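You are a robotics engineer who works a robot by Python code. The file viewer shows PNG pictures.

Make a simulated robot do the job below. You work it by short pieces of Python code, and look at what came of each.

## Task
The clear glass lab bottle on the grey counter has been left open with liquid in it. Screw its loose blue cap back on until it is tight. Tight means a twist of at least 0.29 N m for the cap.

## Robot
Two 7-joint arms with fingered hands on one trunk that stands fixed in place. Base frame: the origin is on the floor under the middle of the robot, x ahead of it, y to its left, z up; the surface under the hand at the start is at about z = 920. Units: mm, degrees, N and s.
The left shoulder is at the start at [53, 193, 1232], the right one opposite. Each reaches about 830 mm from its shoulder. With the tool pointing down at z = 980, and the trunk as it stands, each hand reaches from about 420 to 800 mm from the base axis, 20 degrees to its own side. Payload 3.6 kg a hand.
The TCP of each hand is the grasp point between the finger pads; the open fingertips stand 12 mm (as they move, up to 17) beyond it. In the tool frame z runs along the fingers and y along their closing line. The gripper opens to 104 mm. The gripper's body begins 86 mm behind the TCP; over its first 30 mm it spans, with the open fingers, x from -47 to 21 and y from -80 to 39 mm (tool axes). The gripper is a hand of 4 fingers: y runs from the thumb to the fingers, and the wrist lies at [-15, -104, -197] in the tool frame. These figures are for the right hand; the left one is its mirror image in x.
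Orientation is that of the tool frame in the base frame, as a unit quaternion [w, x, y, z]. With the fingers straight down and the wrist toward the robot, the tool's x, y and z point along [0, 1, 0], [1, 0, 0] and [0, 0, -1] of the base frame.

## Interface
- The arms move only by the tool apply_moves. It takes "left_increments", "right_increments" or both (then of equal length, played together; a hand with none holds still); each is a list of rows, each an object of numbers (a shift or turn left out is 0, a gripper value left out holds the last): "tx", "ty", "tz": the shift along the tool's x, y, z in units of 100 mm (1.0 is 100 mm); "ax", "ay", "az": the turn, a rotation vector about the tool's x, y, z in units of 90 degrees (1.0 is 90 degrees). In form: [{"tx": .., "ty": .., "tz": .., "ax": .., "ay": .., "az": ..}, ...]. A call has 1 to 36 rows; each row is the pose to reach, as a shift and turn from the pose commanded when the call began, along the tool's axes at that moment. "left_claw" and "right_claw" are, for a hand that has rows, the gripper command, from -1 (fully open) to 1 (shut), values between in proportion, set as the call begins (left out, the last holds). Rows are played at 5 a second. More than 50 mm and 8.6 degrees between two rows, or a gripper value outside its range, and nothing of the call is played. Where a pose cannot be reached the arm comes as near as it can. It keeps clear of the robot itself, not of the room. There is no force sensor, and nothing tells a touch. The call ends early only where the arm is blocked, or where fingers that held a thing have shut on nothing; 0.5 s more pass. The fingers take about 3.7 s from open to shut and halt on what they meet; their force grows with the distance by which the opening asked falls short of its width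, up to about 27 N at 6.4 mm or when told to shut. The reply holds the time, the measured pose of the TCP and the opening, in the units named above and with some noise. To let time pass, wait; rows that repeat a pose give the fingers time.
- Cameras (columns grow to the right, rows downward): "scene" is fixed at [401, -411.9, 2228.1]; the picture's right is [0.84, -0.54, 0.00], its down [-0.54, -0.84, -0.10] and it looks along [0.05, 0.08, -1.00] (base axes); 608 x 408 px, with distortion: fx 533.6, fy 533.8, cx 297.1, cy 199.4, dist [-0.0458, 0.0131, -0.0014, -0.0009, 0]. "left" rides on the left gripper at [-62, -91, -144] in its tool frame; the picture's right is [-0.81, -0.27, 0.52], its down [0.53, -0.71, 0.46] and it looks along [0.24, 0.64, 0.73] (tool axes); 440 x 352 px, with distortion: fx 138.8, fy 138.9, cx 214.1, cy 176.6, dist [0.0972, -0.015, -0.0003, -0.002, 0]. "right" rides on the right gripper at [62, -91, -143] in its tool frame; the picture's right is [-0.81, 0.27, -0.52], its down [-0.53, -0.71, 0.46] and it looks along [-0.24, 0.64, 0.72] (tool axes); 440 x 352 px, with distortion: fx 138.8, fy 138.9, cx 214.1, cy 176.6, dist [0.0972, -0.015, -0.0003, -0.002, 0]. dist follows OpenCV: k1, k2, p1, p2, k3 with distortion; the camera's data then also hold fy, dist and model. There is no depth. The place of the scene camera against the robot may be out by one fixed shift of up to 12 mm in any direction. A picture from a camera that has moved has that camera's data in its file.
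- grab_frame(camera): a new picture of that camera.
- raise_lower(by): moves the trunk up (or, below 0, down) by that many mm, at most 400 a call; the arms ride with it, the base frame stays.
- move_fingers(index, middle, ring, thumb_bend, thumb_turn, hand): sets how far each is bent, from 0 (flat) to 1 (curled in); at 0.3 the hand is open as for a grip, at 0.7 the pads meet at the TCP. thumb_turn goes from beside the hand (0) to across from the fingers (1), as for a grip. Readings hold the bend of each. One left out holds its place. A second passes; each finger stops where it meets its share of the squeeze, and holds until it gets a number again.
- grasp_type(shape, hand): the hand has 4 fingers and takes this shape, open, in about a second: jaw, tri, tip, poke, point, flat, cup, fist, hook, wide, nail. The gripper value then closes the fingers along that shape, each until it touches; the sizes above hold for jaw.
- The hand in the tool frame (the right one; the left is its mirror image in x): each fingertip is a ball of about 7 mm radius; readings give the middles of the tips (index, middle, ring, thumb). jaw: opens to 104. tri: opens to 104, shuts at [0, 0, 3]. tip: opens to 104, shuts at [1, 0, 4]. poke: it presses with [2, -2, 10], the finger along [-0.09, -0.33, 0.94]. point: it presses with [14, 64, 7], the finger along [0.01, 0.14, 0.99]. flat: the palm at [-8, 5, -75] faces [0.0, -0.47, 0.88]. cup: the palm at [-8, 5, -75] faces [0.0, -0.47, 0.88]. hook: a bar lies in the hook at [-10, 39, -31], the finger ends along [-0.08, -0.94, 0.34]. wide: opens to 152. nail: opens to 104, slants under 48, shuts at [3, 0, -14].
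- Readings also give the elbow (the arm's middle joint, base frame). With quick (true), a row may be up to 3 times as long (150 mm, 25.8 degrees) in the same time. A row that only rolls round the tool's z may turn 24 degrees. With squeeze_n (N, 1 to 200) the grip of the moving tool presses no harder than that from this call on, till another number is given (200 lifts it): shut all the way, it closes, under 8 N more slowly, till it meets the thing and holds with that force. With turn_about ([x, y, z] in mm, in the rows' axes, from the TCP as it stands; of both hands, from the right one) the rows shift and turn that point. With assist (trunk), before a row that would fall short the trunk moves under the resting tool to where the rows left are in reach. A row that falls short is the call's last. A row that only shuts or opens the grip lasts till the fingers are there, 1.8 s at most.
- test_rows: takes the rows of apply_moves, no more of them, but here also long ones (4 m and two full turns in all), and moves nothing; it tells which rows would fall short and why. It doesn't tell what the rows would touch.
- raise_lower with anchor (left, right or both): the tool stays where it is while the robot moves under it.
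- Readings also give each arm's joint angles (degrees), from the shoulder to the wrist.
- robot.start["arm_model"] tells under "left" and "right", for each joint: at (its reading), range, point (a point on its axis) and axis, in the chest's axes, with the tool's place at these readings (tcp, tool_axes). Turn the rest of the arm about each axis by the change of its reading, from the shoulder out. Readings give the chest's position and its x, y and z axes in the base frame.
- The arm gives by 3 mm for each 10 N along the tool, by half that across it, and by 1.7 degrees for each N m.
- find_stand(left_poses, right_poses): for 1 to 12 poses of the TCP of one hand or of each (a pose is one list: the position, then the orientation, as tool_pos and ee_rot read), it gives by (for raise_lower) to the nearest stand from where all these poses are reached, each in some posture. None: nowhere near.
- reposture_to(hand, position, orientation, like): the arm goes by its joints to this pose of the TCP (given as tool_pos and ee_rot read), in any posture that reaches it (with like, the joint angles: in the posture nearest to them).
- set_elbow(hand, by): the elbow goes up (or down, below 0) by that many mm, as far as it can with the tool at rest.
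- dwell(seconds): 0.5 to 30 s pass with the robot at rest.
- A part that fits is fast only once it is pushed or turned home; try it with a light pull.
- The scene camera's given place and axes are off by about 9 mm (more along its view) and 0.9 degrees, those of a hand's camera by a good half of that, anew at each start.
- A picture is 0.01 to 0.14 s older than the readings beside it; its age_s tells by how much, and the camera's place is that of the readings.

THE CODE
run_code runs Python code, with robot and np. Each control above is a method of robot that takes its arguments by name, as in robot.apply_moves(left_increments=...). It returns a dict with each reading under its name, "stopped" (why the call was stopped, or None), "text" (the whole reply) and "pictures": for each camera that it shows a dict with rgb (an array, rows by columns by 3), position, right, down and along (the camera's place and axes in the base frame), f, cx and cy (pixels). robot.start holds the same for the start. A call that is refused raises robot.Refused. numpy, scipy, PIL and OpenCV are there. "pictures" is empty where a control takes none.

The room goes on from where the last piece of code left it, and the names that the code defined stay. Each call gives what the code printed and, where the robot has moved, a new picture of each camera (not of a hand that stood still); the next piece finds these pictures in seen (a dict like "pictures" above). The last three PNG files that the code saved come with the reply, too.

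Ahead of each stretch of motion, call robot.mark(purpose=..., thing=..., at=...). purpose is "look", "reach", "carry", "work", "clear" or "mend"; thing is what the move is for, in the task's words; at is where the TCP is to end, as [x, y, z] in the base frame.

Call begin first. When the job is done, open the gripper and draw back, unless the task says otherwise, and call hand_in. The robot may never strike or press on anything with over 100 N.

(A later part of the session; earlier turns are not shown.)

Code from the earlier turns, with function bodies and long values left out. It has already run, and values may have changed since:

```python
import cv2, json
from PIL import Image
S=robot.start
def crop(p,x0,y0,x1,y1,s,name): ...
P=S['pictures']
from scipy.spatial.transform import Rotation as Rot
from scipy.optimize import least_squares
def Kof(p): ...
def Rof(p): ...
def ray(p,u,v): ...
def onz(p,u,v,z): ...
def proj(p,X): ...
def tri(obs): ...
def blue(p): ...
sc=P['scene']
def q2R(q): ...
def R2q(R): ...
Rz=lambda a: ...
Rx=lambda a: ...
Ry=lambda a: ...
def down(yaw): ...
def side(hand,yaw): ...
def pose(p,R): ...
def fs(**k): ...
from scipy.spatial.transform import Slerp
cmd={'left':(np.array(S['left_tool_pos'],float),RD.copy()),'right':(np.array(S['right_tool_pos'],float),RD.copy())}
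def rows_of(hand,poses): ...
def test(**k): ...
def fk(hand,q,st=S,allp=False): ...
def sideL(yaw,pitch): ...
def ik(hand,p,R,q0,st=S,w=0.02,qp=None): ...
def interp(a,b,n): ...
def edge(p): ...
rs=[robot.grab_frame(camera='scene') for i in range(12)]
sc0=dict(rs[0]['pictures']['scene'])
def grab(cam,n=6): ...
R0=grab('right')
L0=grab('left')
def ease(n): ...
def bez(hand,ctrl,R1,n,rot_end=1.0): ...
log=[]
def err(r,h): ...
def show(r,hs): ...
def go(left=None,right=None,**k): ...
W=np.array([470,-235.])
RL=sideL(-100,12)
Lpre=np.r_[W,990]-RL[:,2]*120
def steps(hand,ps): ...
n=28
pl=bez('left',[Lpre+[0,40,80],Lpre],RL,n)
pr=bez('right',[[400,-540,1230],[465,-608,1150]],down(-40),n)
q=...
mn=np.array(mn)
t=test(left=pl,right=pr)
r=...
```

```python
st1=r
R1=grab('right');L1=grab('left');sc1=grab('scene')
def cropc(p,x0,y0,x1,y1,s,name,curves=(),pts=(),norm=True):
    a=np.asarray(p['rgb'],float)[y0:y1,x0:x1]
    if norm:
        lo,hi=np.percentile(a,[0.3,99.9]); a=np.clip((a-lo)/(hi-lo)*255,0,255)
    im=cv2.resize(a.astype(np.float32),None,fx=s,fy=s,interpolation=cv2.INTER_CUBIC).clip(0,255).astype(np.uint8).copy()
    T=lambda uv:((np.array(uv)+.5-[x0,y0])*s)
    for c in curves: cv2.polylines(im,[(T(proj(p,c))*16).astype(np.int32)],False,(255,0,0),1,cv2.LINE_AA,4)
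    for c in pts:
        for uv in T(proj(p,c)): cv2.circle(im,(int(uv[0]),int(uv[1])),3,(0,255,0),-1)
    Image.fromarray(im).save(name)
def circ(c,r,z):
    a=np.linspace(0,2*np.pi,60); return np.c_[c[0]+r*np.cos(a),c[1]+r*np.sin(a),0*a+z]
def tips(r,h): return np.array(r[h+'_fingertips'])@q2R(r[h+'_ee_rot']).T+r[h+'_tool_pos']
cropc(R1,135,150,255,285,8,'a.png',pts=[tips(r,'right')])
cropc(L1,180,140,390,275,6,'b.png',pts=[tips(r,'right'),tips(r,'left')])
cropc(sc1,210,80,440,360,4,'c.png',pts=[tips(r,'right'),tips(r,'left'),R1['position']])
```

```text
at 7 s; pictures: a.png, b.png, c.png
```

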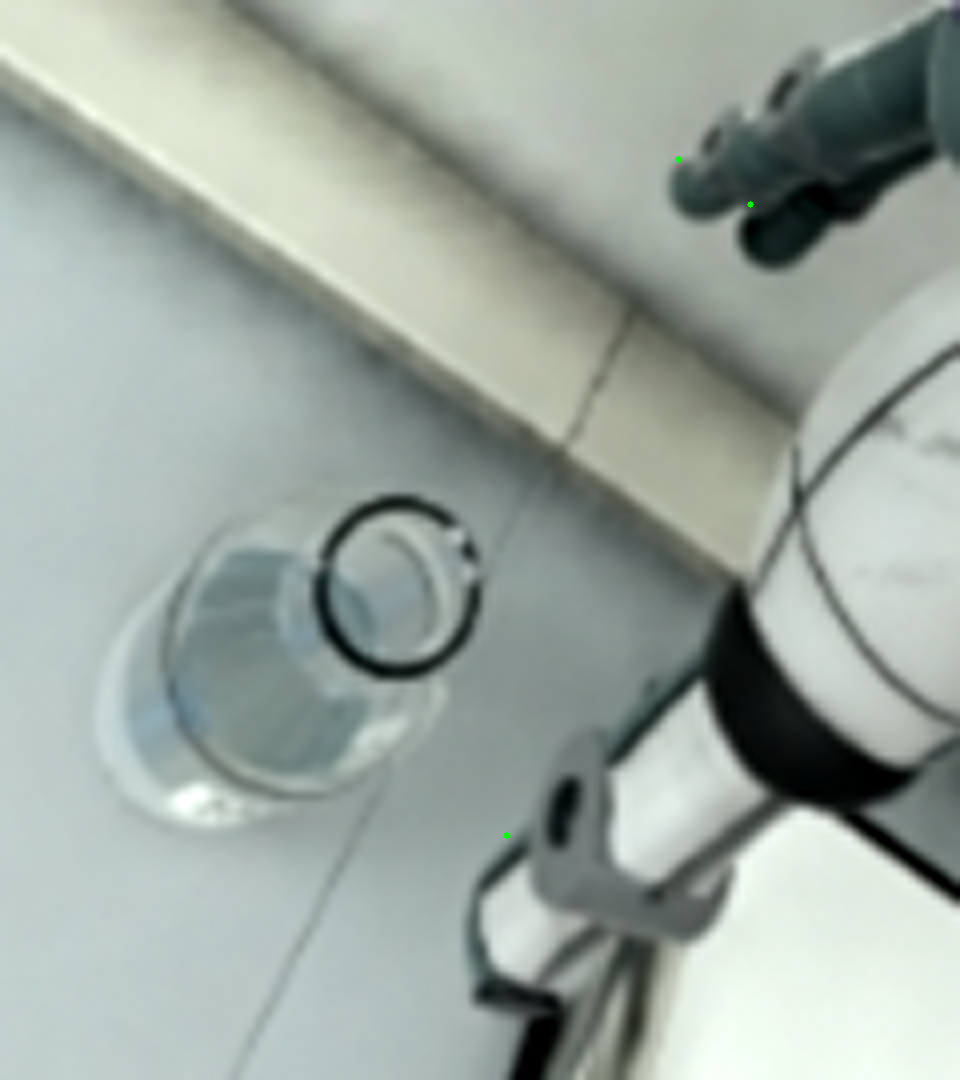

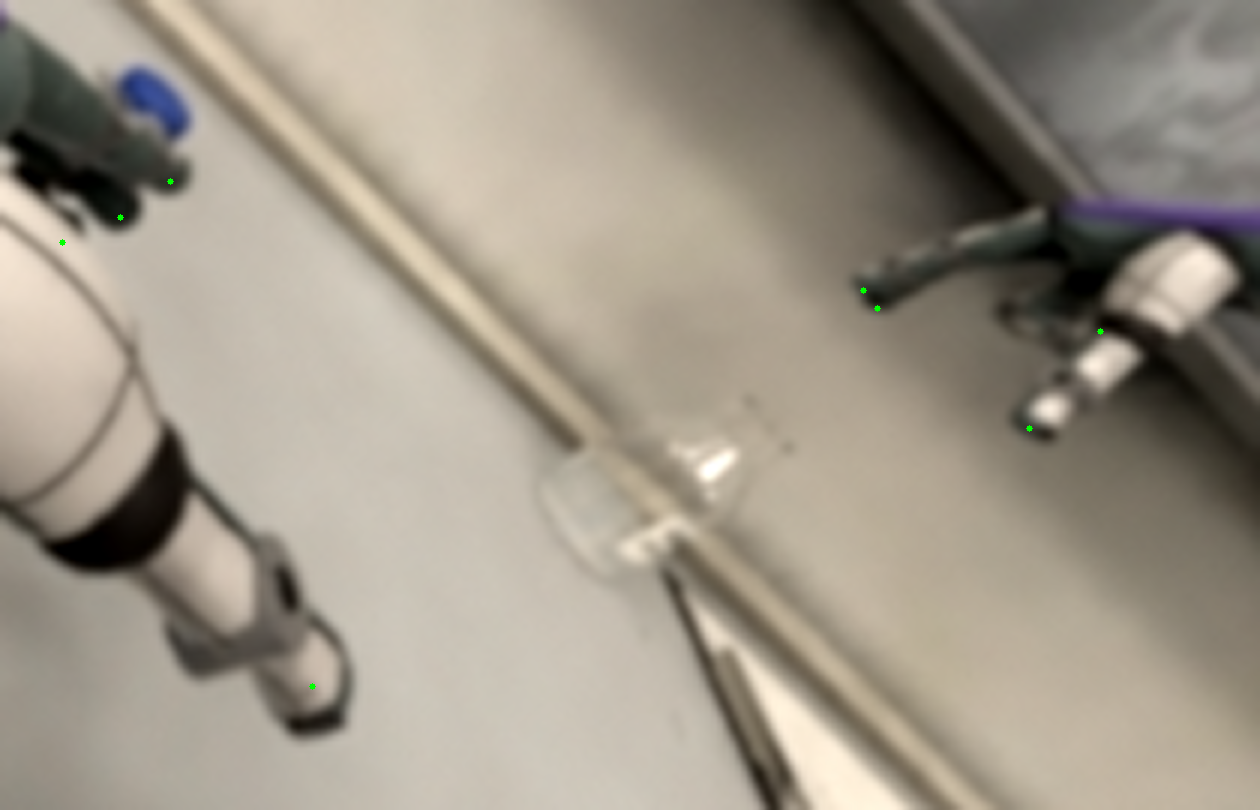

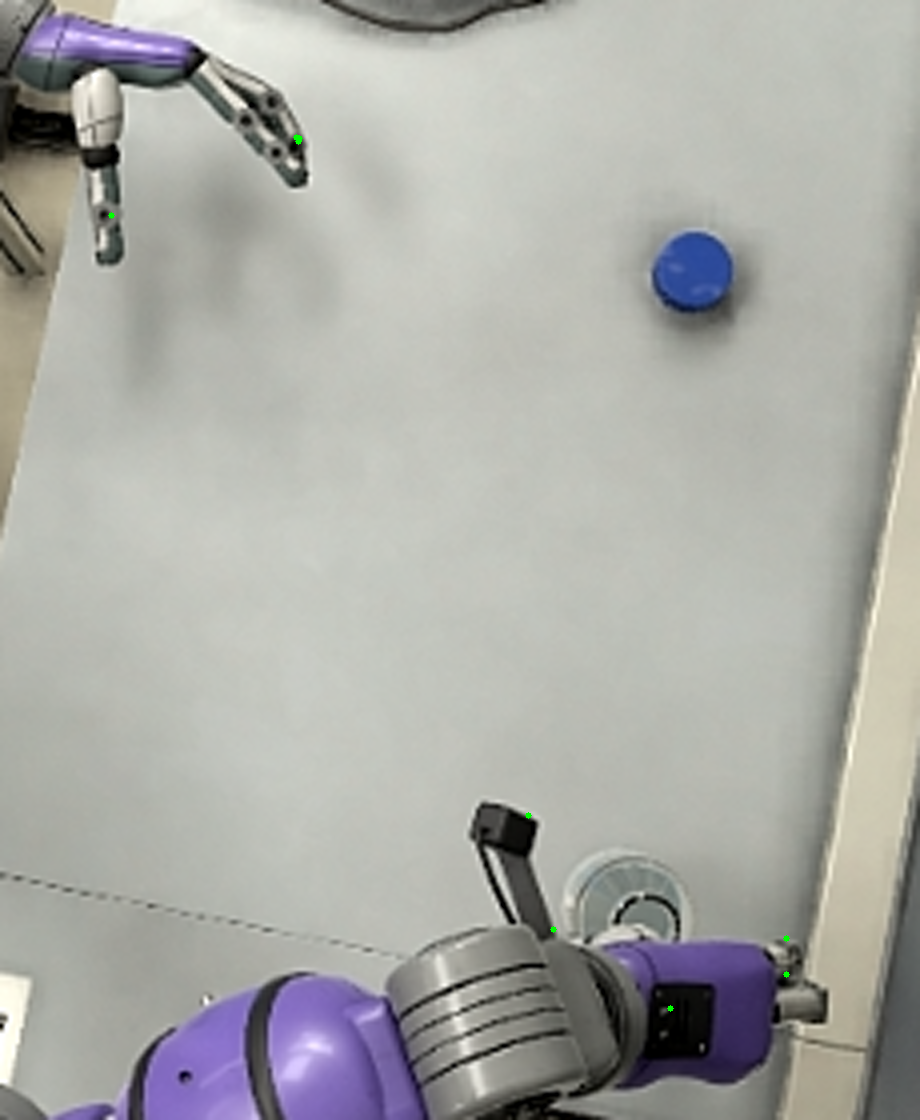

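```python
def panel(p,x0,y0,x1,y1,s,pts=(),curves=(),grid=10):
    cropc(p,x0,y0,x1,y1,s,'/tmp/_t.jpg',pts=pts,curves=curves)
    im=np.array(Image.open('/tmp/_t.jpg')).copy()
    for x in range((x0//grid+1)*grid,x1,grid):
        X=int((x+.5-x0)*s); cv2.putText(im,str(x),(X-12,12),0,0.4,(255,0,0),1)
        for y in range((y0//grid+1)*grid,y1,grid):
            Y=int((y+.5-y0)*s); cv2.circle(im,(X,Y),1,(255,0,0),-1)
    for y in range((y0//grid+1)*grid,y1,grid): cv2.putText(im,str(y),(0,int((y+.5-y0)*s)+4),0,0.4,(255,0,0),1)
    return im
Image.fromarray(panel(sc0,170,250,440,408,5)).save('a.png')
Image.fromarray(panel(R0,95,235,320,352,6)).save('b.png')
Image.fromarray(panel(R1,120,180,310,352,6)).save('c.png')
```

```text
at 7 s; pictures: a.png, b.png, c.png
```

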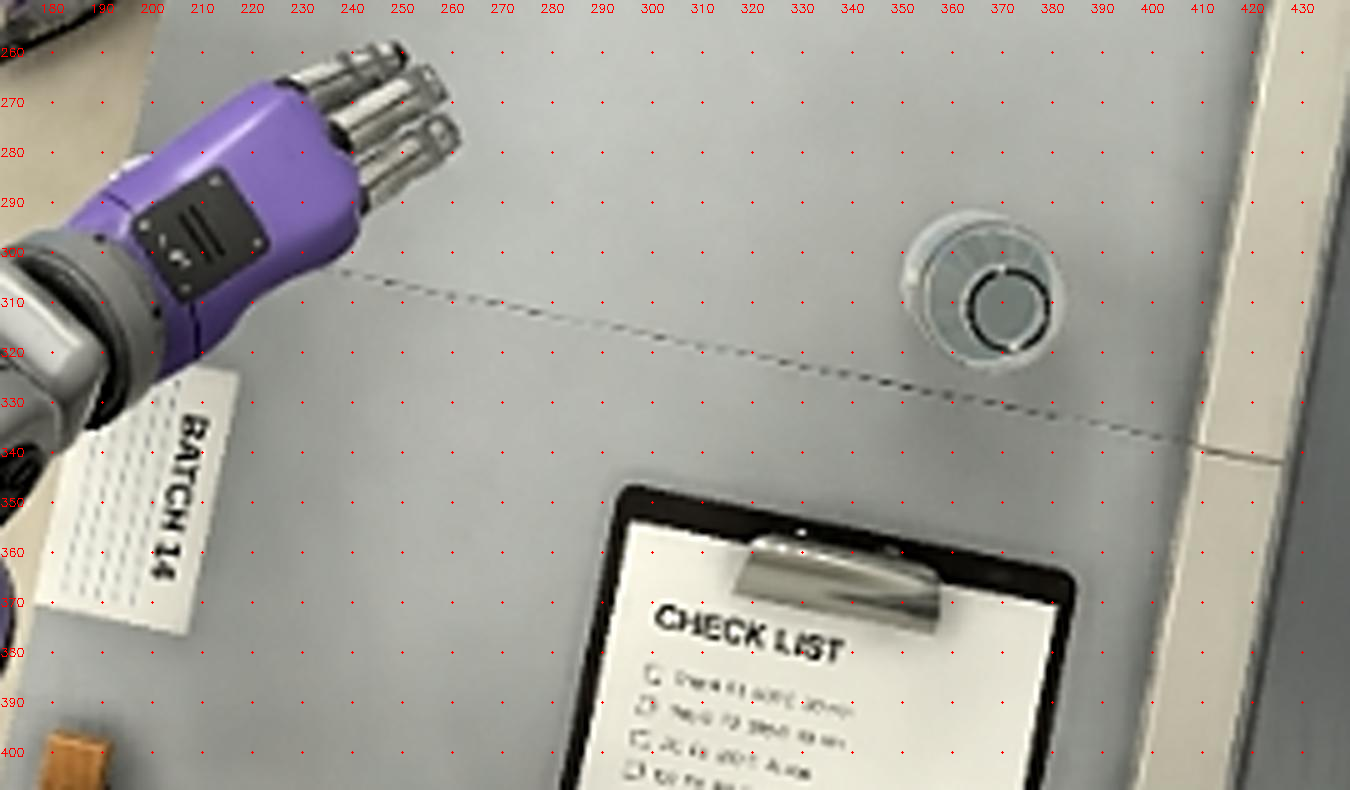

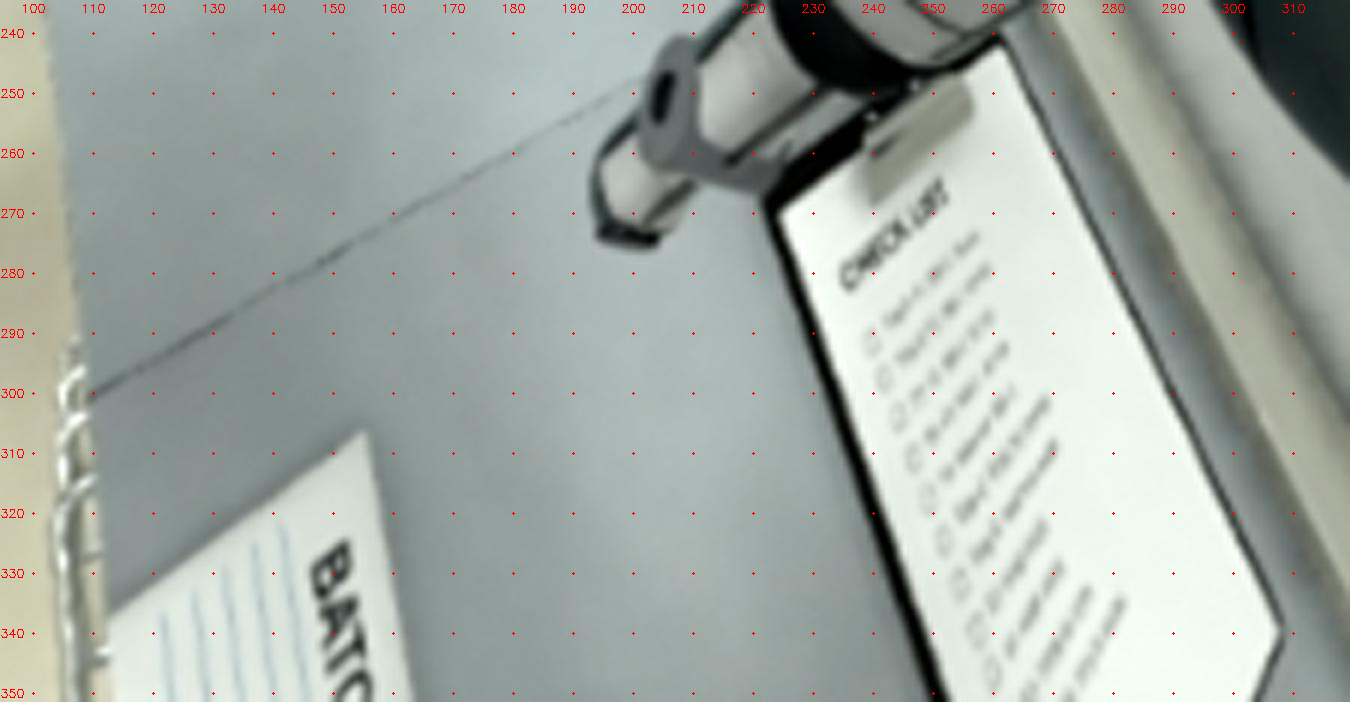

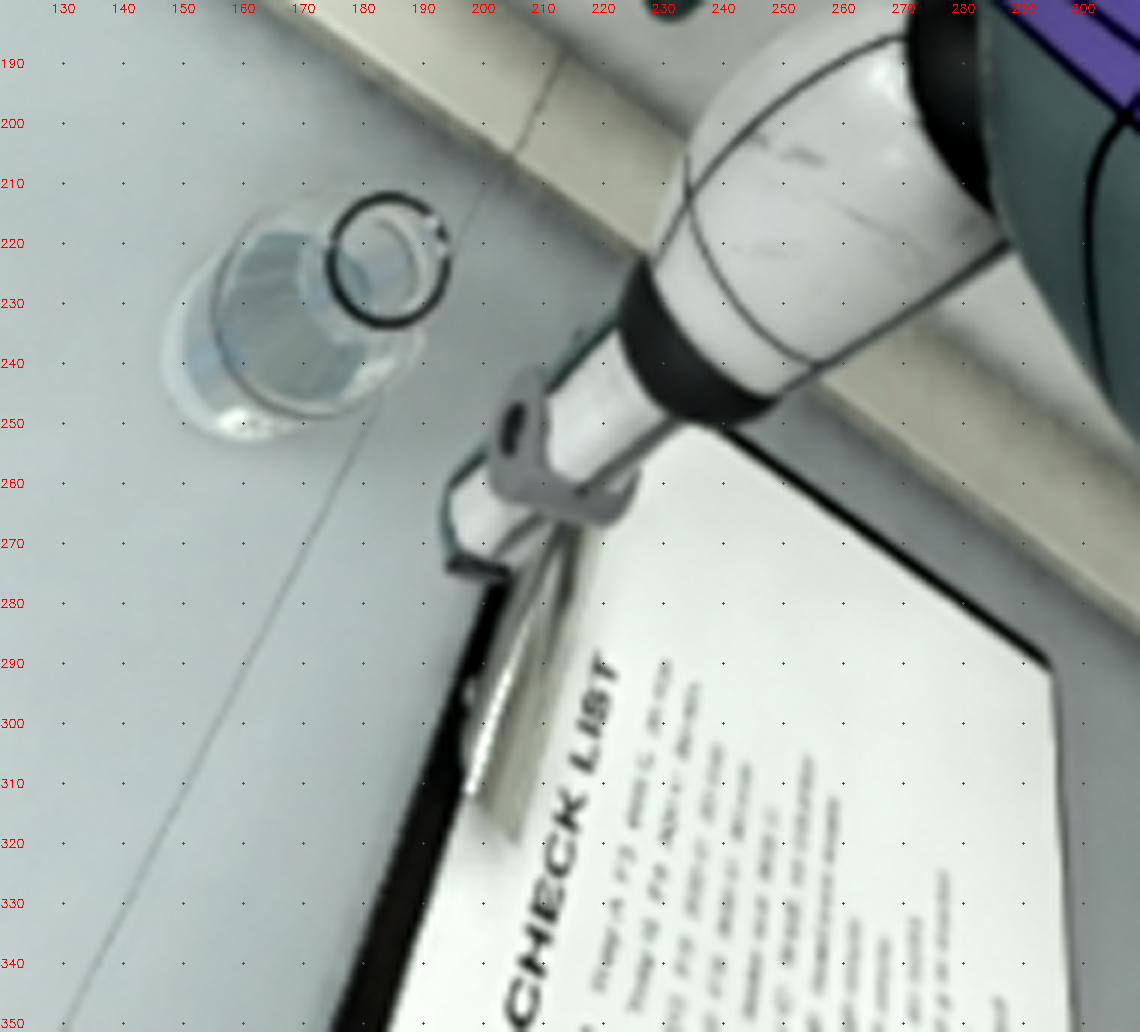

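```python
Image.fromarray(panel(sc1,170,0,400,165,6)).save('a.png')
Image.fromarray(np.hstack([panel(R0,115,30,215,150,7),panel(L0,165,90,300,210,7)])).save('b.png')
Image.fromarray(panel(L1,40,10,250,190,6)).save('c.png')
```

```text
at 7 s; pictures: a.png, b.png, c.png
```

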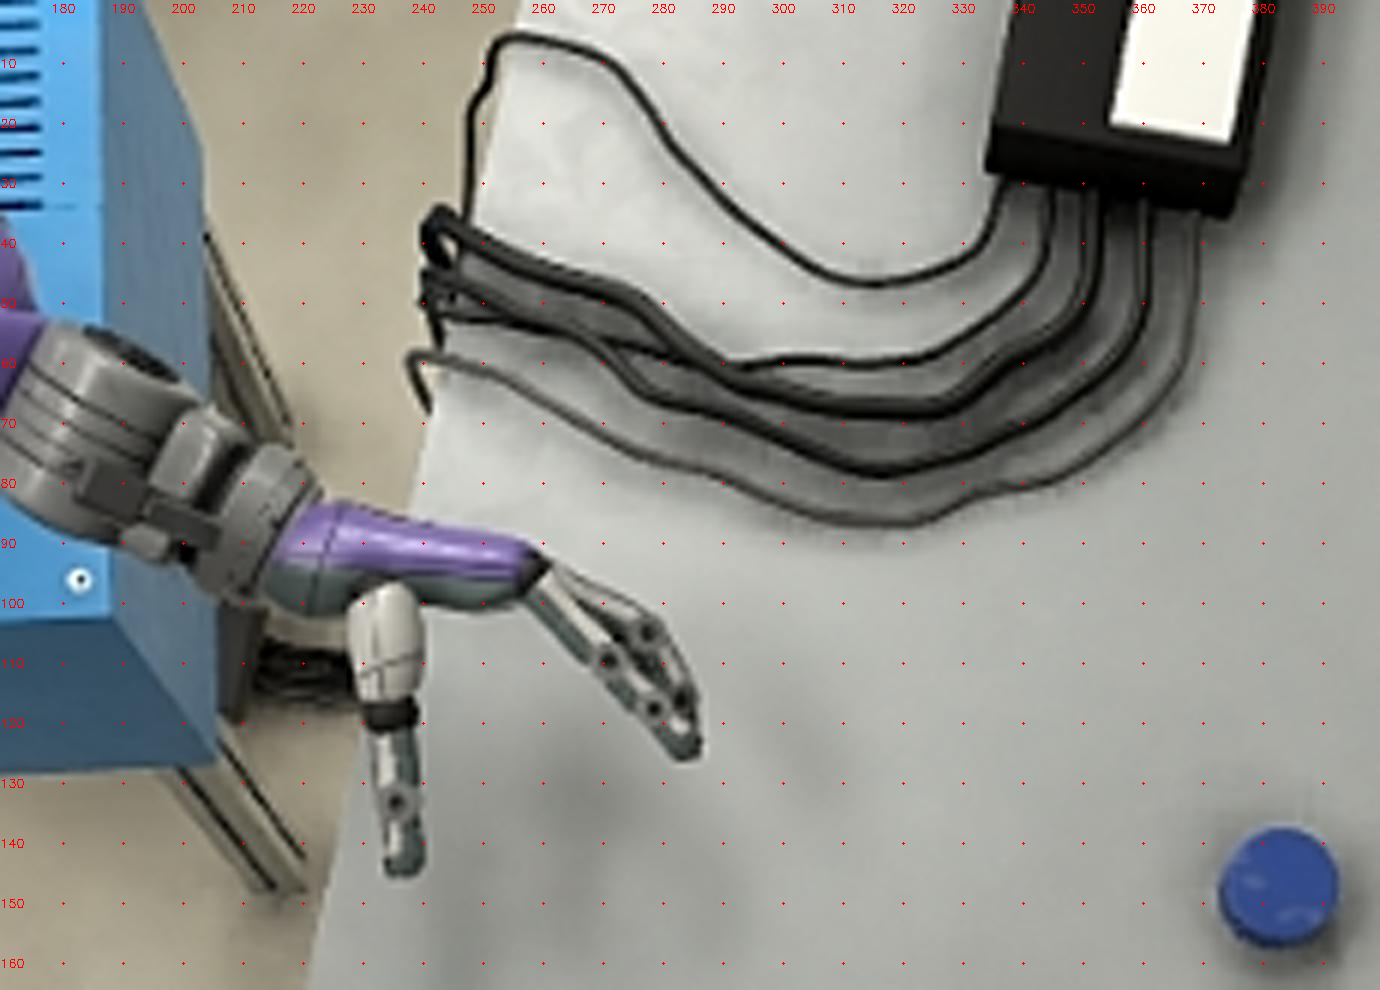

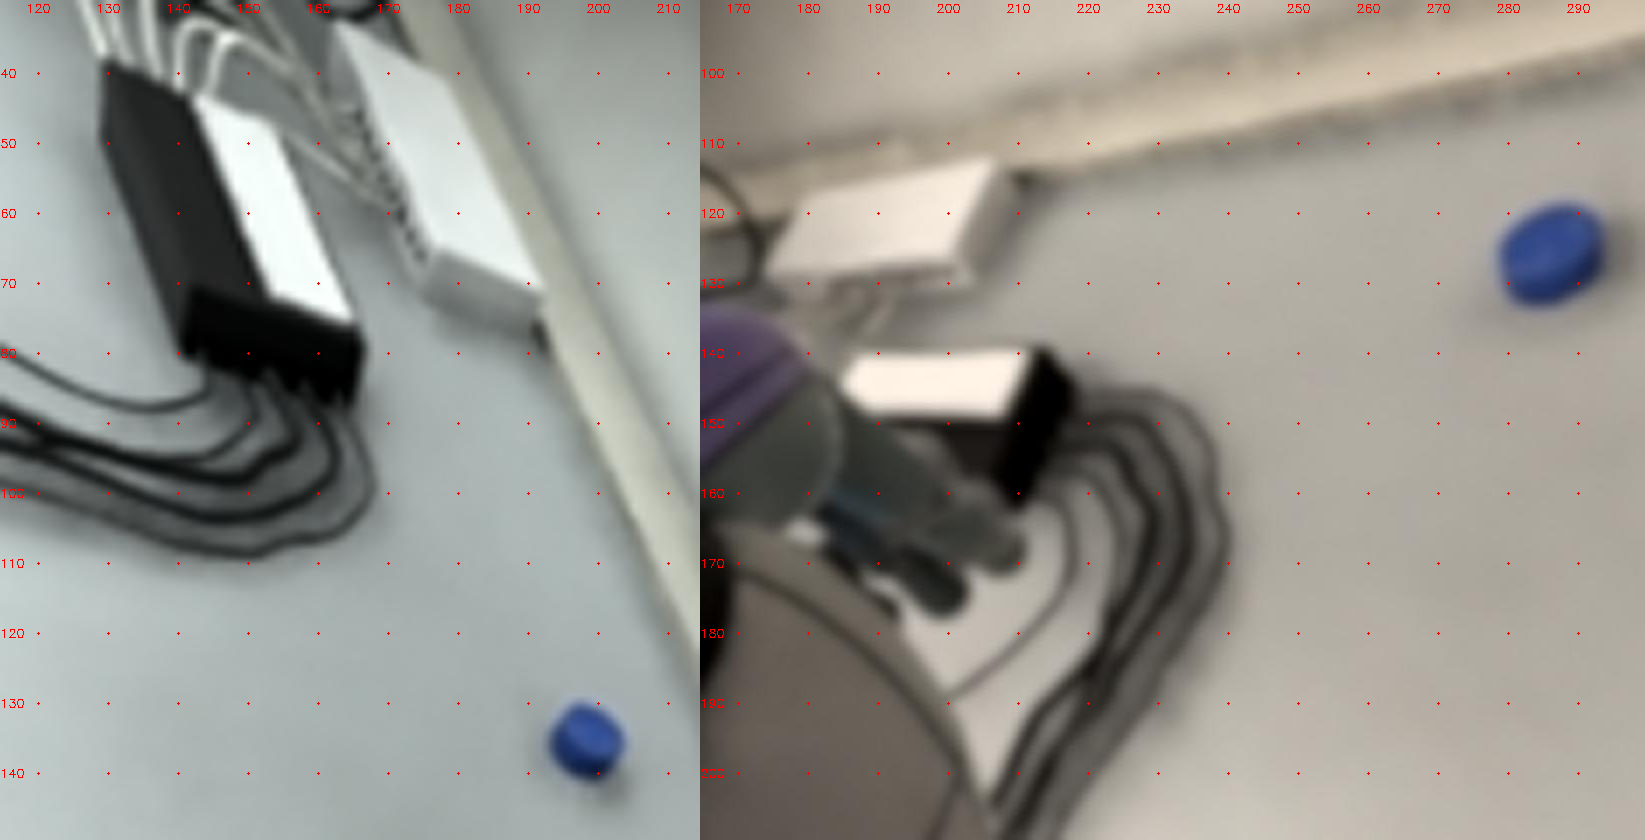

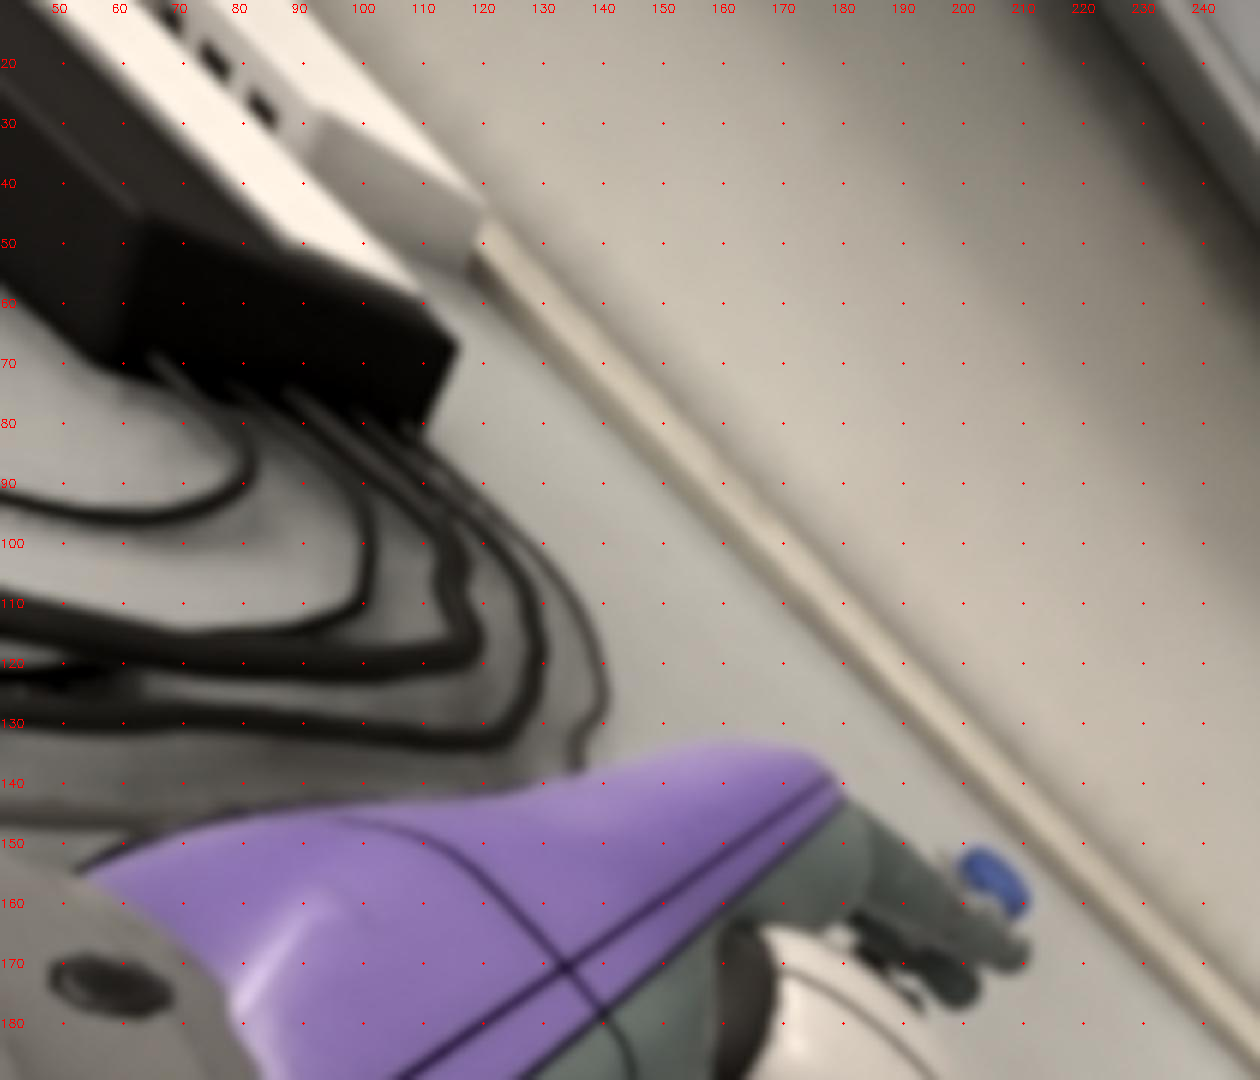

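```python
views={'S':('scene',sc0),'R0':('right',R0),'R1':('right',R1),'L0':('left',L0),'L1':('left',L1)}
obs={'w1':[('S',354.5,20.2,.5),('R0',153,71.8,.5),('L0',208,148.8,.7),('L1',87.5,49.5,1)],
'w2':[('S',374.5,23.4,.5),('R0',165.2,75.7,.5),('L0',212,139.5,.7),('L1',111,59.5,1.5)],
'cap':[('S',382.6,147.4,.3),('R0',198.4,135.4,.3),('L0',286.2,126,.3),('L1',204.6,157.2,.7)],
'p1':[('S',295.5,353.3,.4),('R0',224,270.2,.4)],
'p2':[('S',381.3,370.4,.4),('R0',261,242.3,.4)],
'p3':[('R0',308,339.5,.5),('R1',294.6,291.5,.5)],
'T':[('S',338.5,378.5,.6),('R0',251,264.8,.6),('R1',219,288.5,.6)],
'C':[('S',302.8,372.8,.5),('R0',236.3,280.6,.5),('R1',206.5,348,.7)],
'lab':[('S',217.2,324.3,.4),('R0',155.7,306,.4)],
's1':[('S',408.5,339,.6),('R1',205,206,.6)],
's2':[('S',426.5,342.2,.6),('R1',214,188.3,.6)],
'mouth':[('S',371.2,311.6,.25),('R1',184.3,222.8,.25),('L1',307.8,210.2,.5)]}
tl=tips(st1,'left');tr=tips(st1,'right')
known=[('S',tl[3],236.8,142.5,.8),('S',tl[0],283.3,123,.8),('L1',tl[0],207.3,168,.7),('L1',tl[1],199.2,174,.7),('L1',tl[3],231.8,255,2.5),
('R1',tr[0],222.4,172.8,.7),('R1',tr[1],231.1,178.9,.7),('R1',tr[3],200.3,266,3),('L1',tr[3],352.3,209.5,.8),('L1',tr[0],326.2,189,1)]
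def corr(p,x):
    q=dict(p); R=Rof(p); U,_,Vt=np.linalg.svd(R); R=U@Vt
    q['position']=p['position']+R.T@x[:3]
    R=Rot.from_rotvec(x[3:],degrees=True).as_matrix()@R
    q['right'],q['down'],q['along']=R; return q
ci={'scene':0,'right':1,'left':2}
def BA(verbose=True,extra=None):
    global CAL,PT,PSD
    names=list(obs); x0=np.r_[np.zeros(18),np.concatenate([tri([(views[v][1],u,w) for v,u,w,s in obs[n]])[0] for n in names])]
    sig=np.r_[9,9,14,.7,.7,.7,4,4,7,.5,.5,.5,4,4,7,.5,.5,.5]
    def f(x,lab=False):
        V={k:corr(p,x[6*ci[c]:6*ci[c]+6]) for k,(c,p) in views.items()}; o=[x[:18]/sig]; L=[]
        pt={n:x[18+3*i:21+3*i] for i,n in enumerate(names)}
        for n in names:
            for v,u,w,s in obs[n]:
                e=proj(V[v],pt[n])[0]-[u,w]; o.append(e/s); L.append((n,v,e))
        for v,X,u,w,s in known:
            e=proj(V[v],X)[0]-[u,w]; o.append(e/s); L.append(('k',v,e))
        if extra: o.append(extra(pt))
        return L if lab else np.concatenate(o)
    s=least_squares(f,x0,loss='soft_l1',f_scale=2,diff_step=None,x_scale='jac')
    sd=np.sqrt(np.diag(np.linalg.inv(s.jac.T@s.jac)))
    CAL={c:s.x[6*i:6*i+6] for c,i in ci.items()}; PT={n:s.x[18+3*i:21+3*i] for i,n in enumerate(names)}; PSD={n:sd[18+3*i:21+3*i] for i,n in enumerate(names)}
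    print('cost',s.cost)
    for c,i in ci.items(): print(c,CAL[c],sd[6*i:6*i+6])
    for n in names: print(n,PT[n],PSD[n])
    if verbose: print([(a,b,tuple(e.round(1).tolist())) for a,b,e in f(s.x,True) if np.abs(e).max()>.6])
BA()
```

```text
cost 17.51502490747603
scene [  2.11  -4.78 -14.48  -0.56   0.05  -0.69] [6.82 6.56 3.09 0.29 0.32 0.14]
right [-4.16 -4.97  6.96 -0.2  -0.    0.21] [1.17 0.94 1.54 0.14 0.22 0.24]
left [1.41 1.12 1.54 0.4  0.34 0.31] [1.26 1.21 1.82 0.21 0.22 0.19]
w1 [845.31  -0.81 971.79] [2.9  1.79 2.39]
w2 [881.73 -36.72 973.56] [3.09 1.85 2.89]
cap [ 729.59 -302.24  932.42] [1.81 1.09 2.09]
p1 [ 268.59 -603.1   916.64] [1.37 1.54 4.81]
p2 [ 419.2  -753.64  915.78] [1.54 2.03 5.11]
p3 [ 207.67 -966.6   918.8 ] [2.24 3.12 4.9 ]
T [ 321.51 -710.36  918.13] [1.49 1.75 4.67]
C [ 257.9  -650.51  923.62] [1.48 1.16 3.67]
lab [ 148.74 -438.82  922.32] [1.41 1.47 6.88]
s1 [ 515.55 -723.32  936.71] [1.7  3.13 6.93]
s2 [ 544.87 -739.99  984.41] [2.02 3.76 7.67]
mouth [ 470.78 -600.42 1055.76] [0.77 1.14 2.12]
[('cap', 'L1', (-0.3, 0.6)), ('s2', 'S', (0.6, -1.1)), ('s2', 'R1', (0.9, 1.7)), ('k', 'L1', (-1.1, -2.7)), ('k', 'R1', (0.6, -1.6)), ('k', 'L1', (0.1, 1.0)), ('k', 'L1', (-1.5, -1.7))]
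at 7 s; pictures: none, as the robot has not moved
```

```python
del obs['s2']
BA(False)
M=PT['mouth'];cR1=corr(R1,CAL['right']);cL1=corr(L1,CAL['left']);cS=corr(sc0,CAL['scene'])
cs=[circ(M,18.5,M[2]),circ(M,18.5,M[2]-25),circ(M,35,920),circ(M,35,1000)]
Image.fromarray(np.hstack([panel(cR1,140,200,205,262,12,curves=cs),panel(cR1,140,200,205,262,12)])).save('a.png')
Image.fromarray(np.hstack([panel(cL1,262,195,322,245,12,curves=cs),panel(cL1,262,195,322,245,12)])).save('b.png')
Image.fromarray(np.hstack([panel(cS,342,285,392,332,14,curves=cs),panel(cS,342,285,392,332,14)])).save('c.png')
```

```text
cost 11.364261306297326
scene [  2.85  -5.06 -14.99  -0.55   0.09  -0.76] [6.85 6.55 3.09 0.29 0.32 0.14]
right [-4.03 -5.09  6.55 -0.16  0.03  0.18] [1.17 0.94 1.54 0.14 0.22 0.24]
left [1.38 1.14 1.55 0.4  0.33 0.29] [1.26 1.21 1.83 0.21 0.22 0.19]
w1 [845.47  -0.88 971.79] [2.9  1.79 2.39]
w2 [881.89 -36.83 973.5 ] [3.08 1.85 2.89]
cap [ 729.45 -302.3   932.3 ] [1.81 1.09 2.1 ]
p1 [ 267.96 -602.77  916.84] [1.37 1.54 4.8 ]
p2 [ 418.46 -753.54  915.64] [1.54 2.02 5.09]
p3 [ 206.91 -966.92  918.18] [2.24 3.12 4.91]
T [ 320.92 -710.34  917.57] [1.49 1.75 4.66]
C [ 257.28 -650.32  923.29] [1.48 1.16 3.67]
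lab [ 148.26 -438.34  922.97] [1.41 1.46 6.86]
s1 [ 515.11 -723.33  936.39] [1.7  3.14 6.95]
mouth [ 470.56 -600.34 1055.6 ] [0.77 1.14 2.12]
at 7 s; pictures: a.png, b.png, c.png
```

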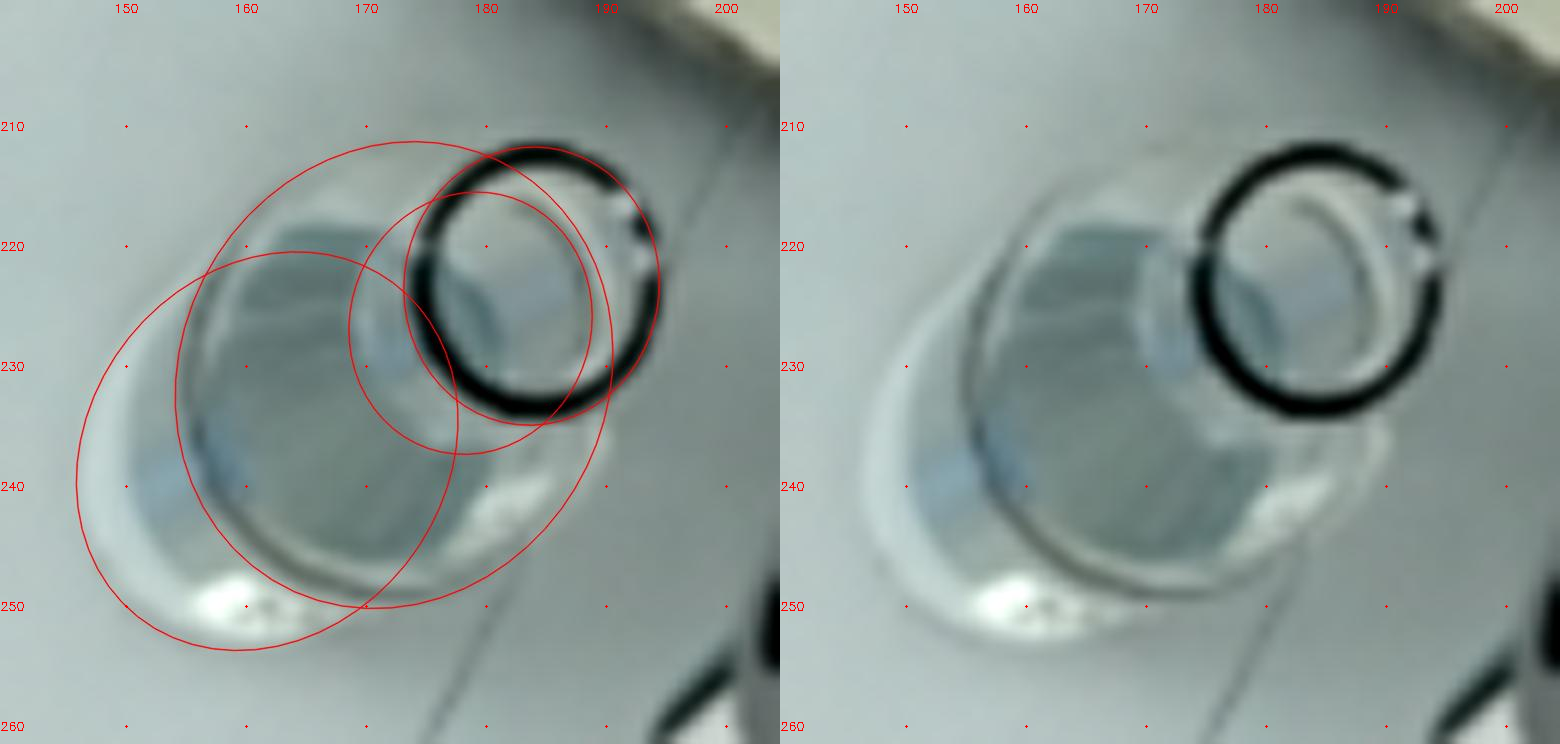

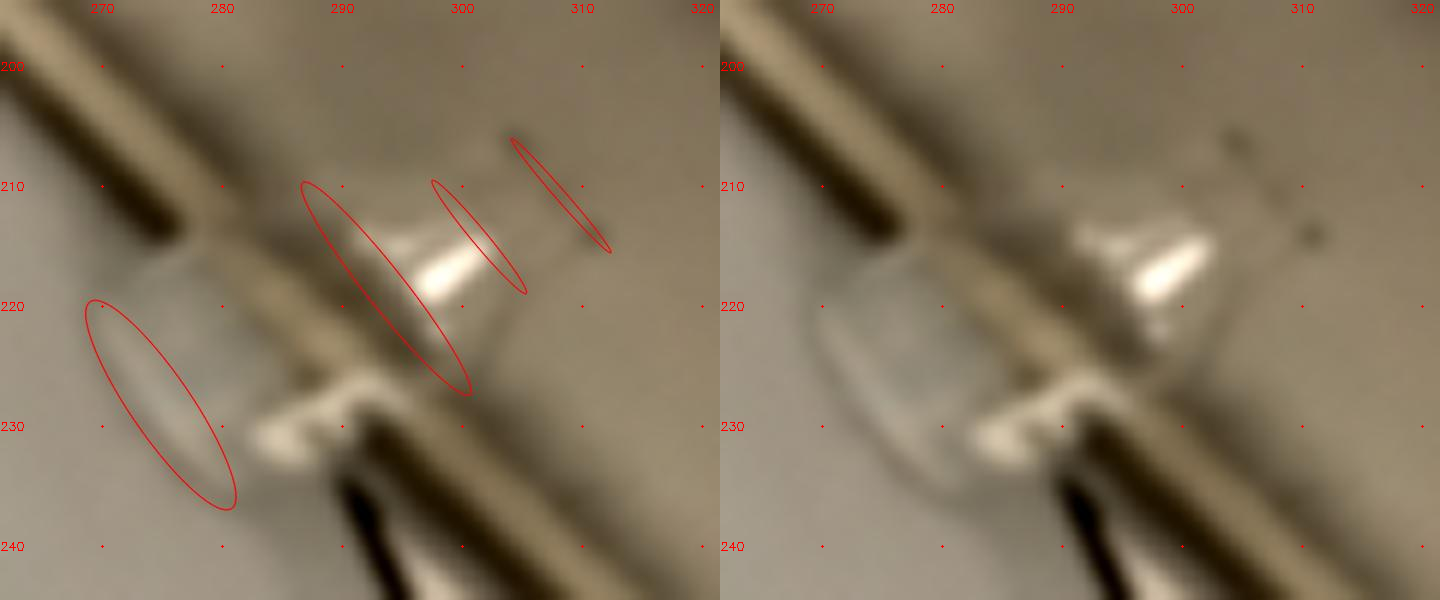

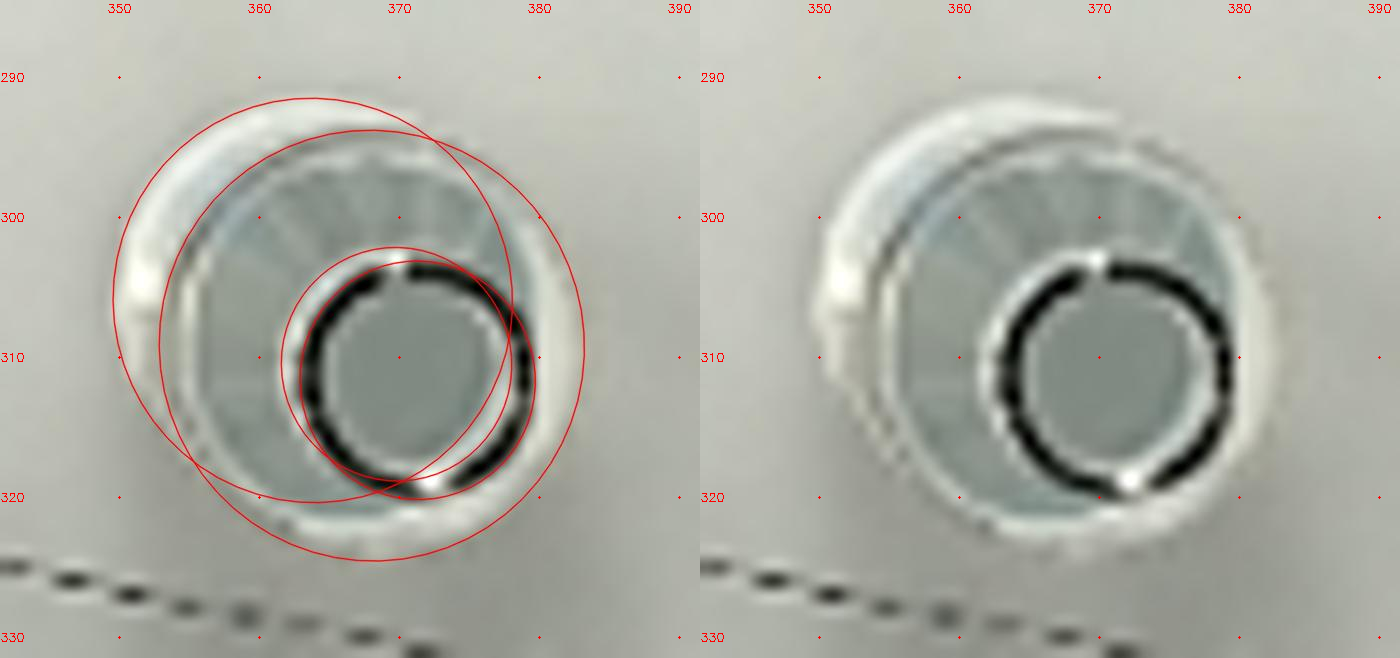

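```python
B=np.array([470.4,-600.6,1050.])
robot.mark(purpose='reach',thing='clear glass lab bottle',at=B.tolist())
r=go(right=bez('right',[B+[0,0,50],B],down(-40),8),right_claw=-0.25)
st2=r;R2=grab('right');L2=grab('left')
cR=corr(R2,CAL['right']);cL=corr(L2,CAL['left'])
cs=[circ(M,18,M[2]),circ(M,18,M[2]-25),circ(M,34,920),circ(M,34,1000)]
Image.fromarray(panel(cR,140,165,260,285,8,curves=cs,pts=[tips(r,'right')])).save('a.png')
Image.fromarray(panel(cL,262,165,372,245,10,curves=cs,pts=[tips(r,'right')])).save('b.png')
```

```text
t 8.6 stopped None chest [34.3, 0.2, 1240.1]
right [470.6, -598.8, 1049.2] err [ 0.2  1.8 -0.8] [0.06 0.15 0.31] open 65.0 [0.45, 0.45, 0.95, 0.45, 0.99] [[8.9, 40.0, 4.2], [-9.0, 40.0, 4.1], [-24.3, -6.5, -55.4], [-0.1, -39.1, 2.9]] [73.0, 87.0, -46.2, 85.4, -115.7, 65.8, -138.6] [95.6, -500.0, 1226.3]
at 9 s; pictures: scene, right, a.png, b.png
```

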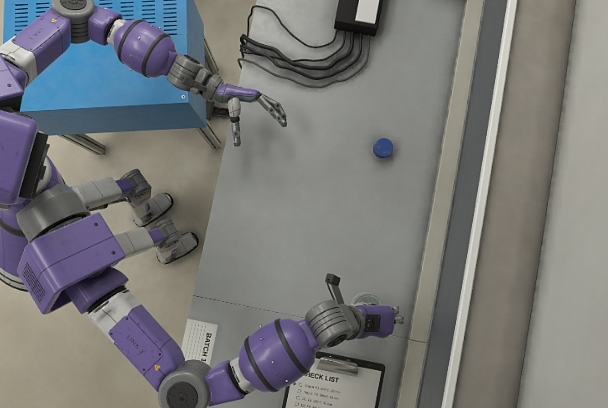

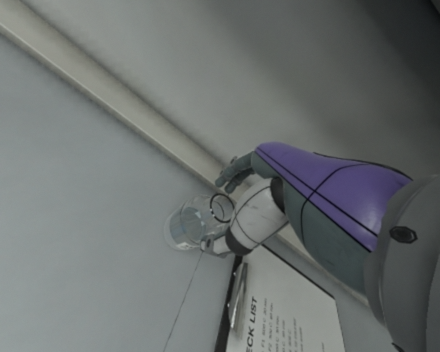

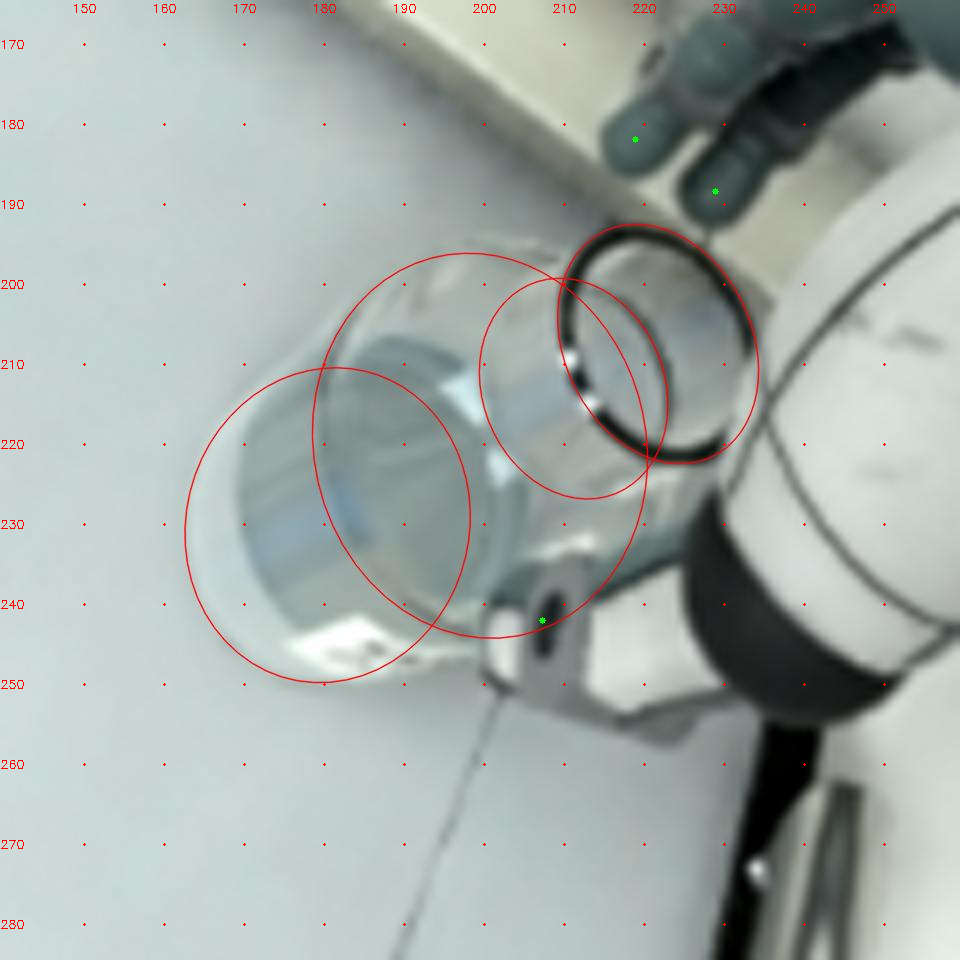

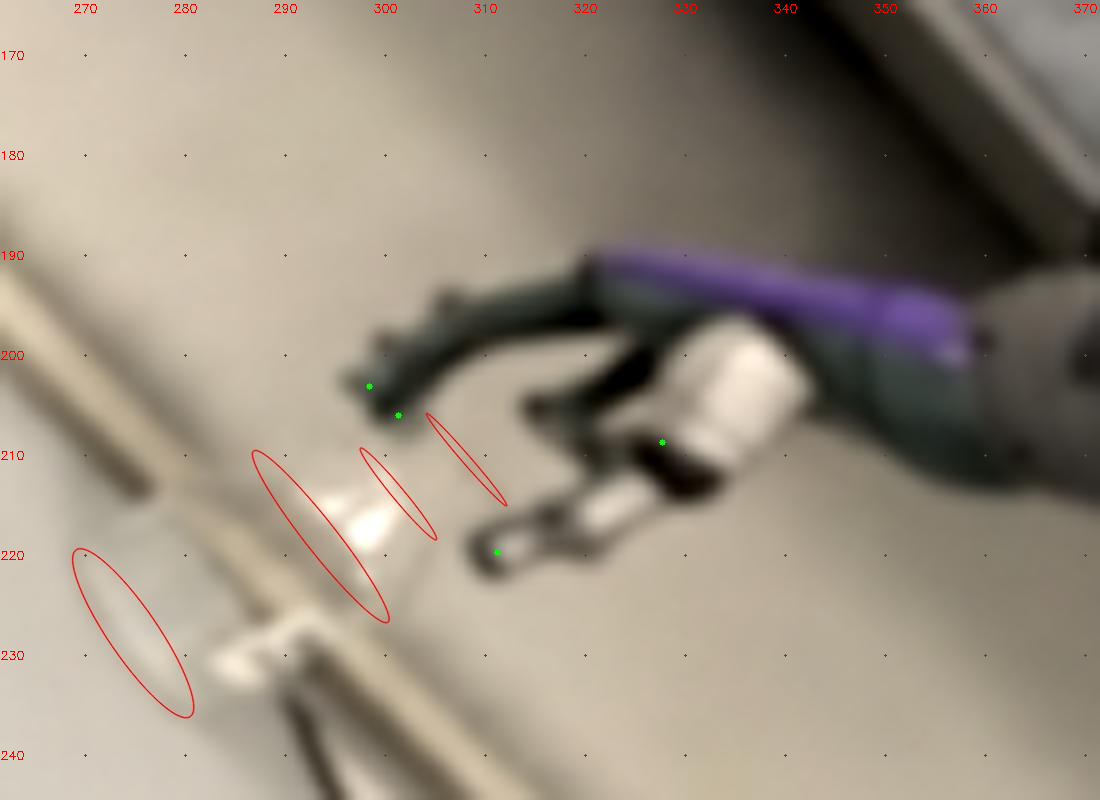

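```python
B=np.array([470.4,-602.0,1048.])
robot.mark(purpose='reach',thing='clear glass lab bottle',at=B.tolist())
r=go(right=[(B,down(-40))]*7,right_claw=1)
st3=r;R3=grab('right');L3=grab('left')
cR=corr(R3,CAL['right']);cL=corr(L3,CAL['left'])
Image.fromarray(panel(cR,140,165,260,285,8,curves=cs,pts=[tips(r,'right')])).save('a.png')
print(tips(r,'right')-M)
```

```text
t 10.5 stopped None chest [34.4, 0.3, 1240.1]
right [471.0, -601.3, 1047.9] err [ 0.6  0.7 -0.1] [0.21 0.1  0.31] open 29.0 [0.6, 0.6, 0.96, 0.58, 1.0] [[8.9, 18.5, 4.0], [-9.9, 21.5, 3.7], [-24.3, -7.3, -57.1], [0.0, -24.1, 2.7]] [72.9, 86.9, -46.3, 85.0, -115.7, 65.5, -138.8] [97.6, -502.3, 1225.1]
[[ 20.35  -5.92 -11.75]
 [ 10.65 -22.3  -11.5 ]
 [-20.6  -15.21  49.38]
 [-18.11  14.44 -10.31]]
at 10 s; pictures: scene, right, a.png
```

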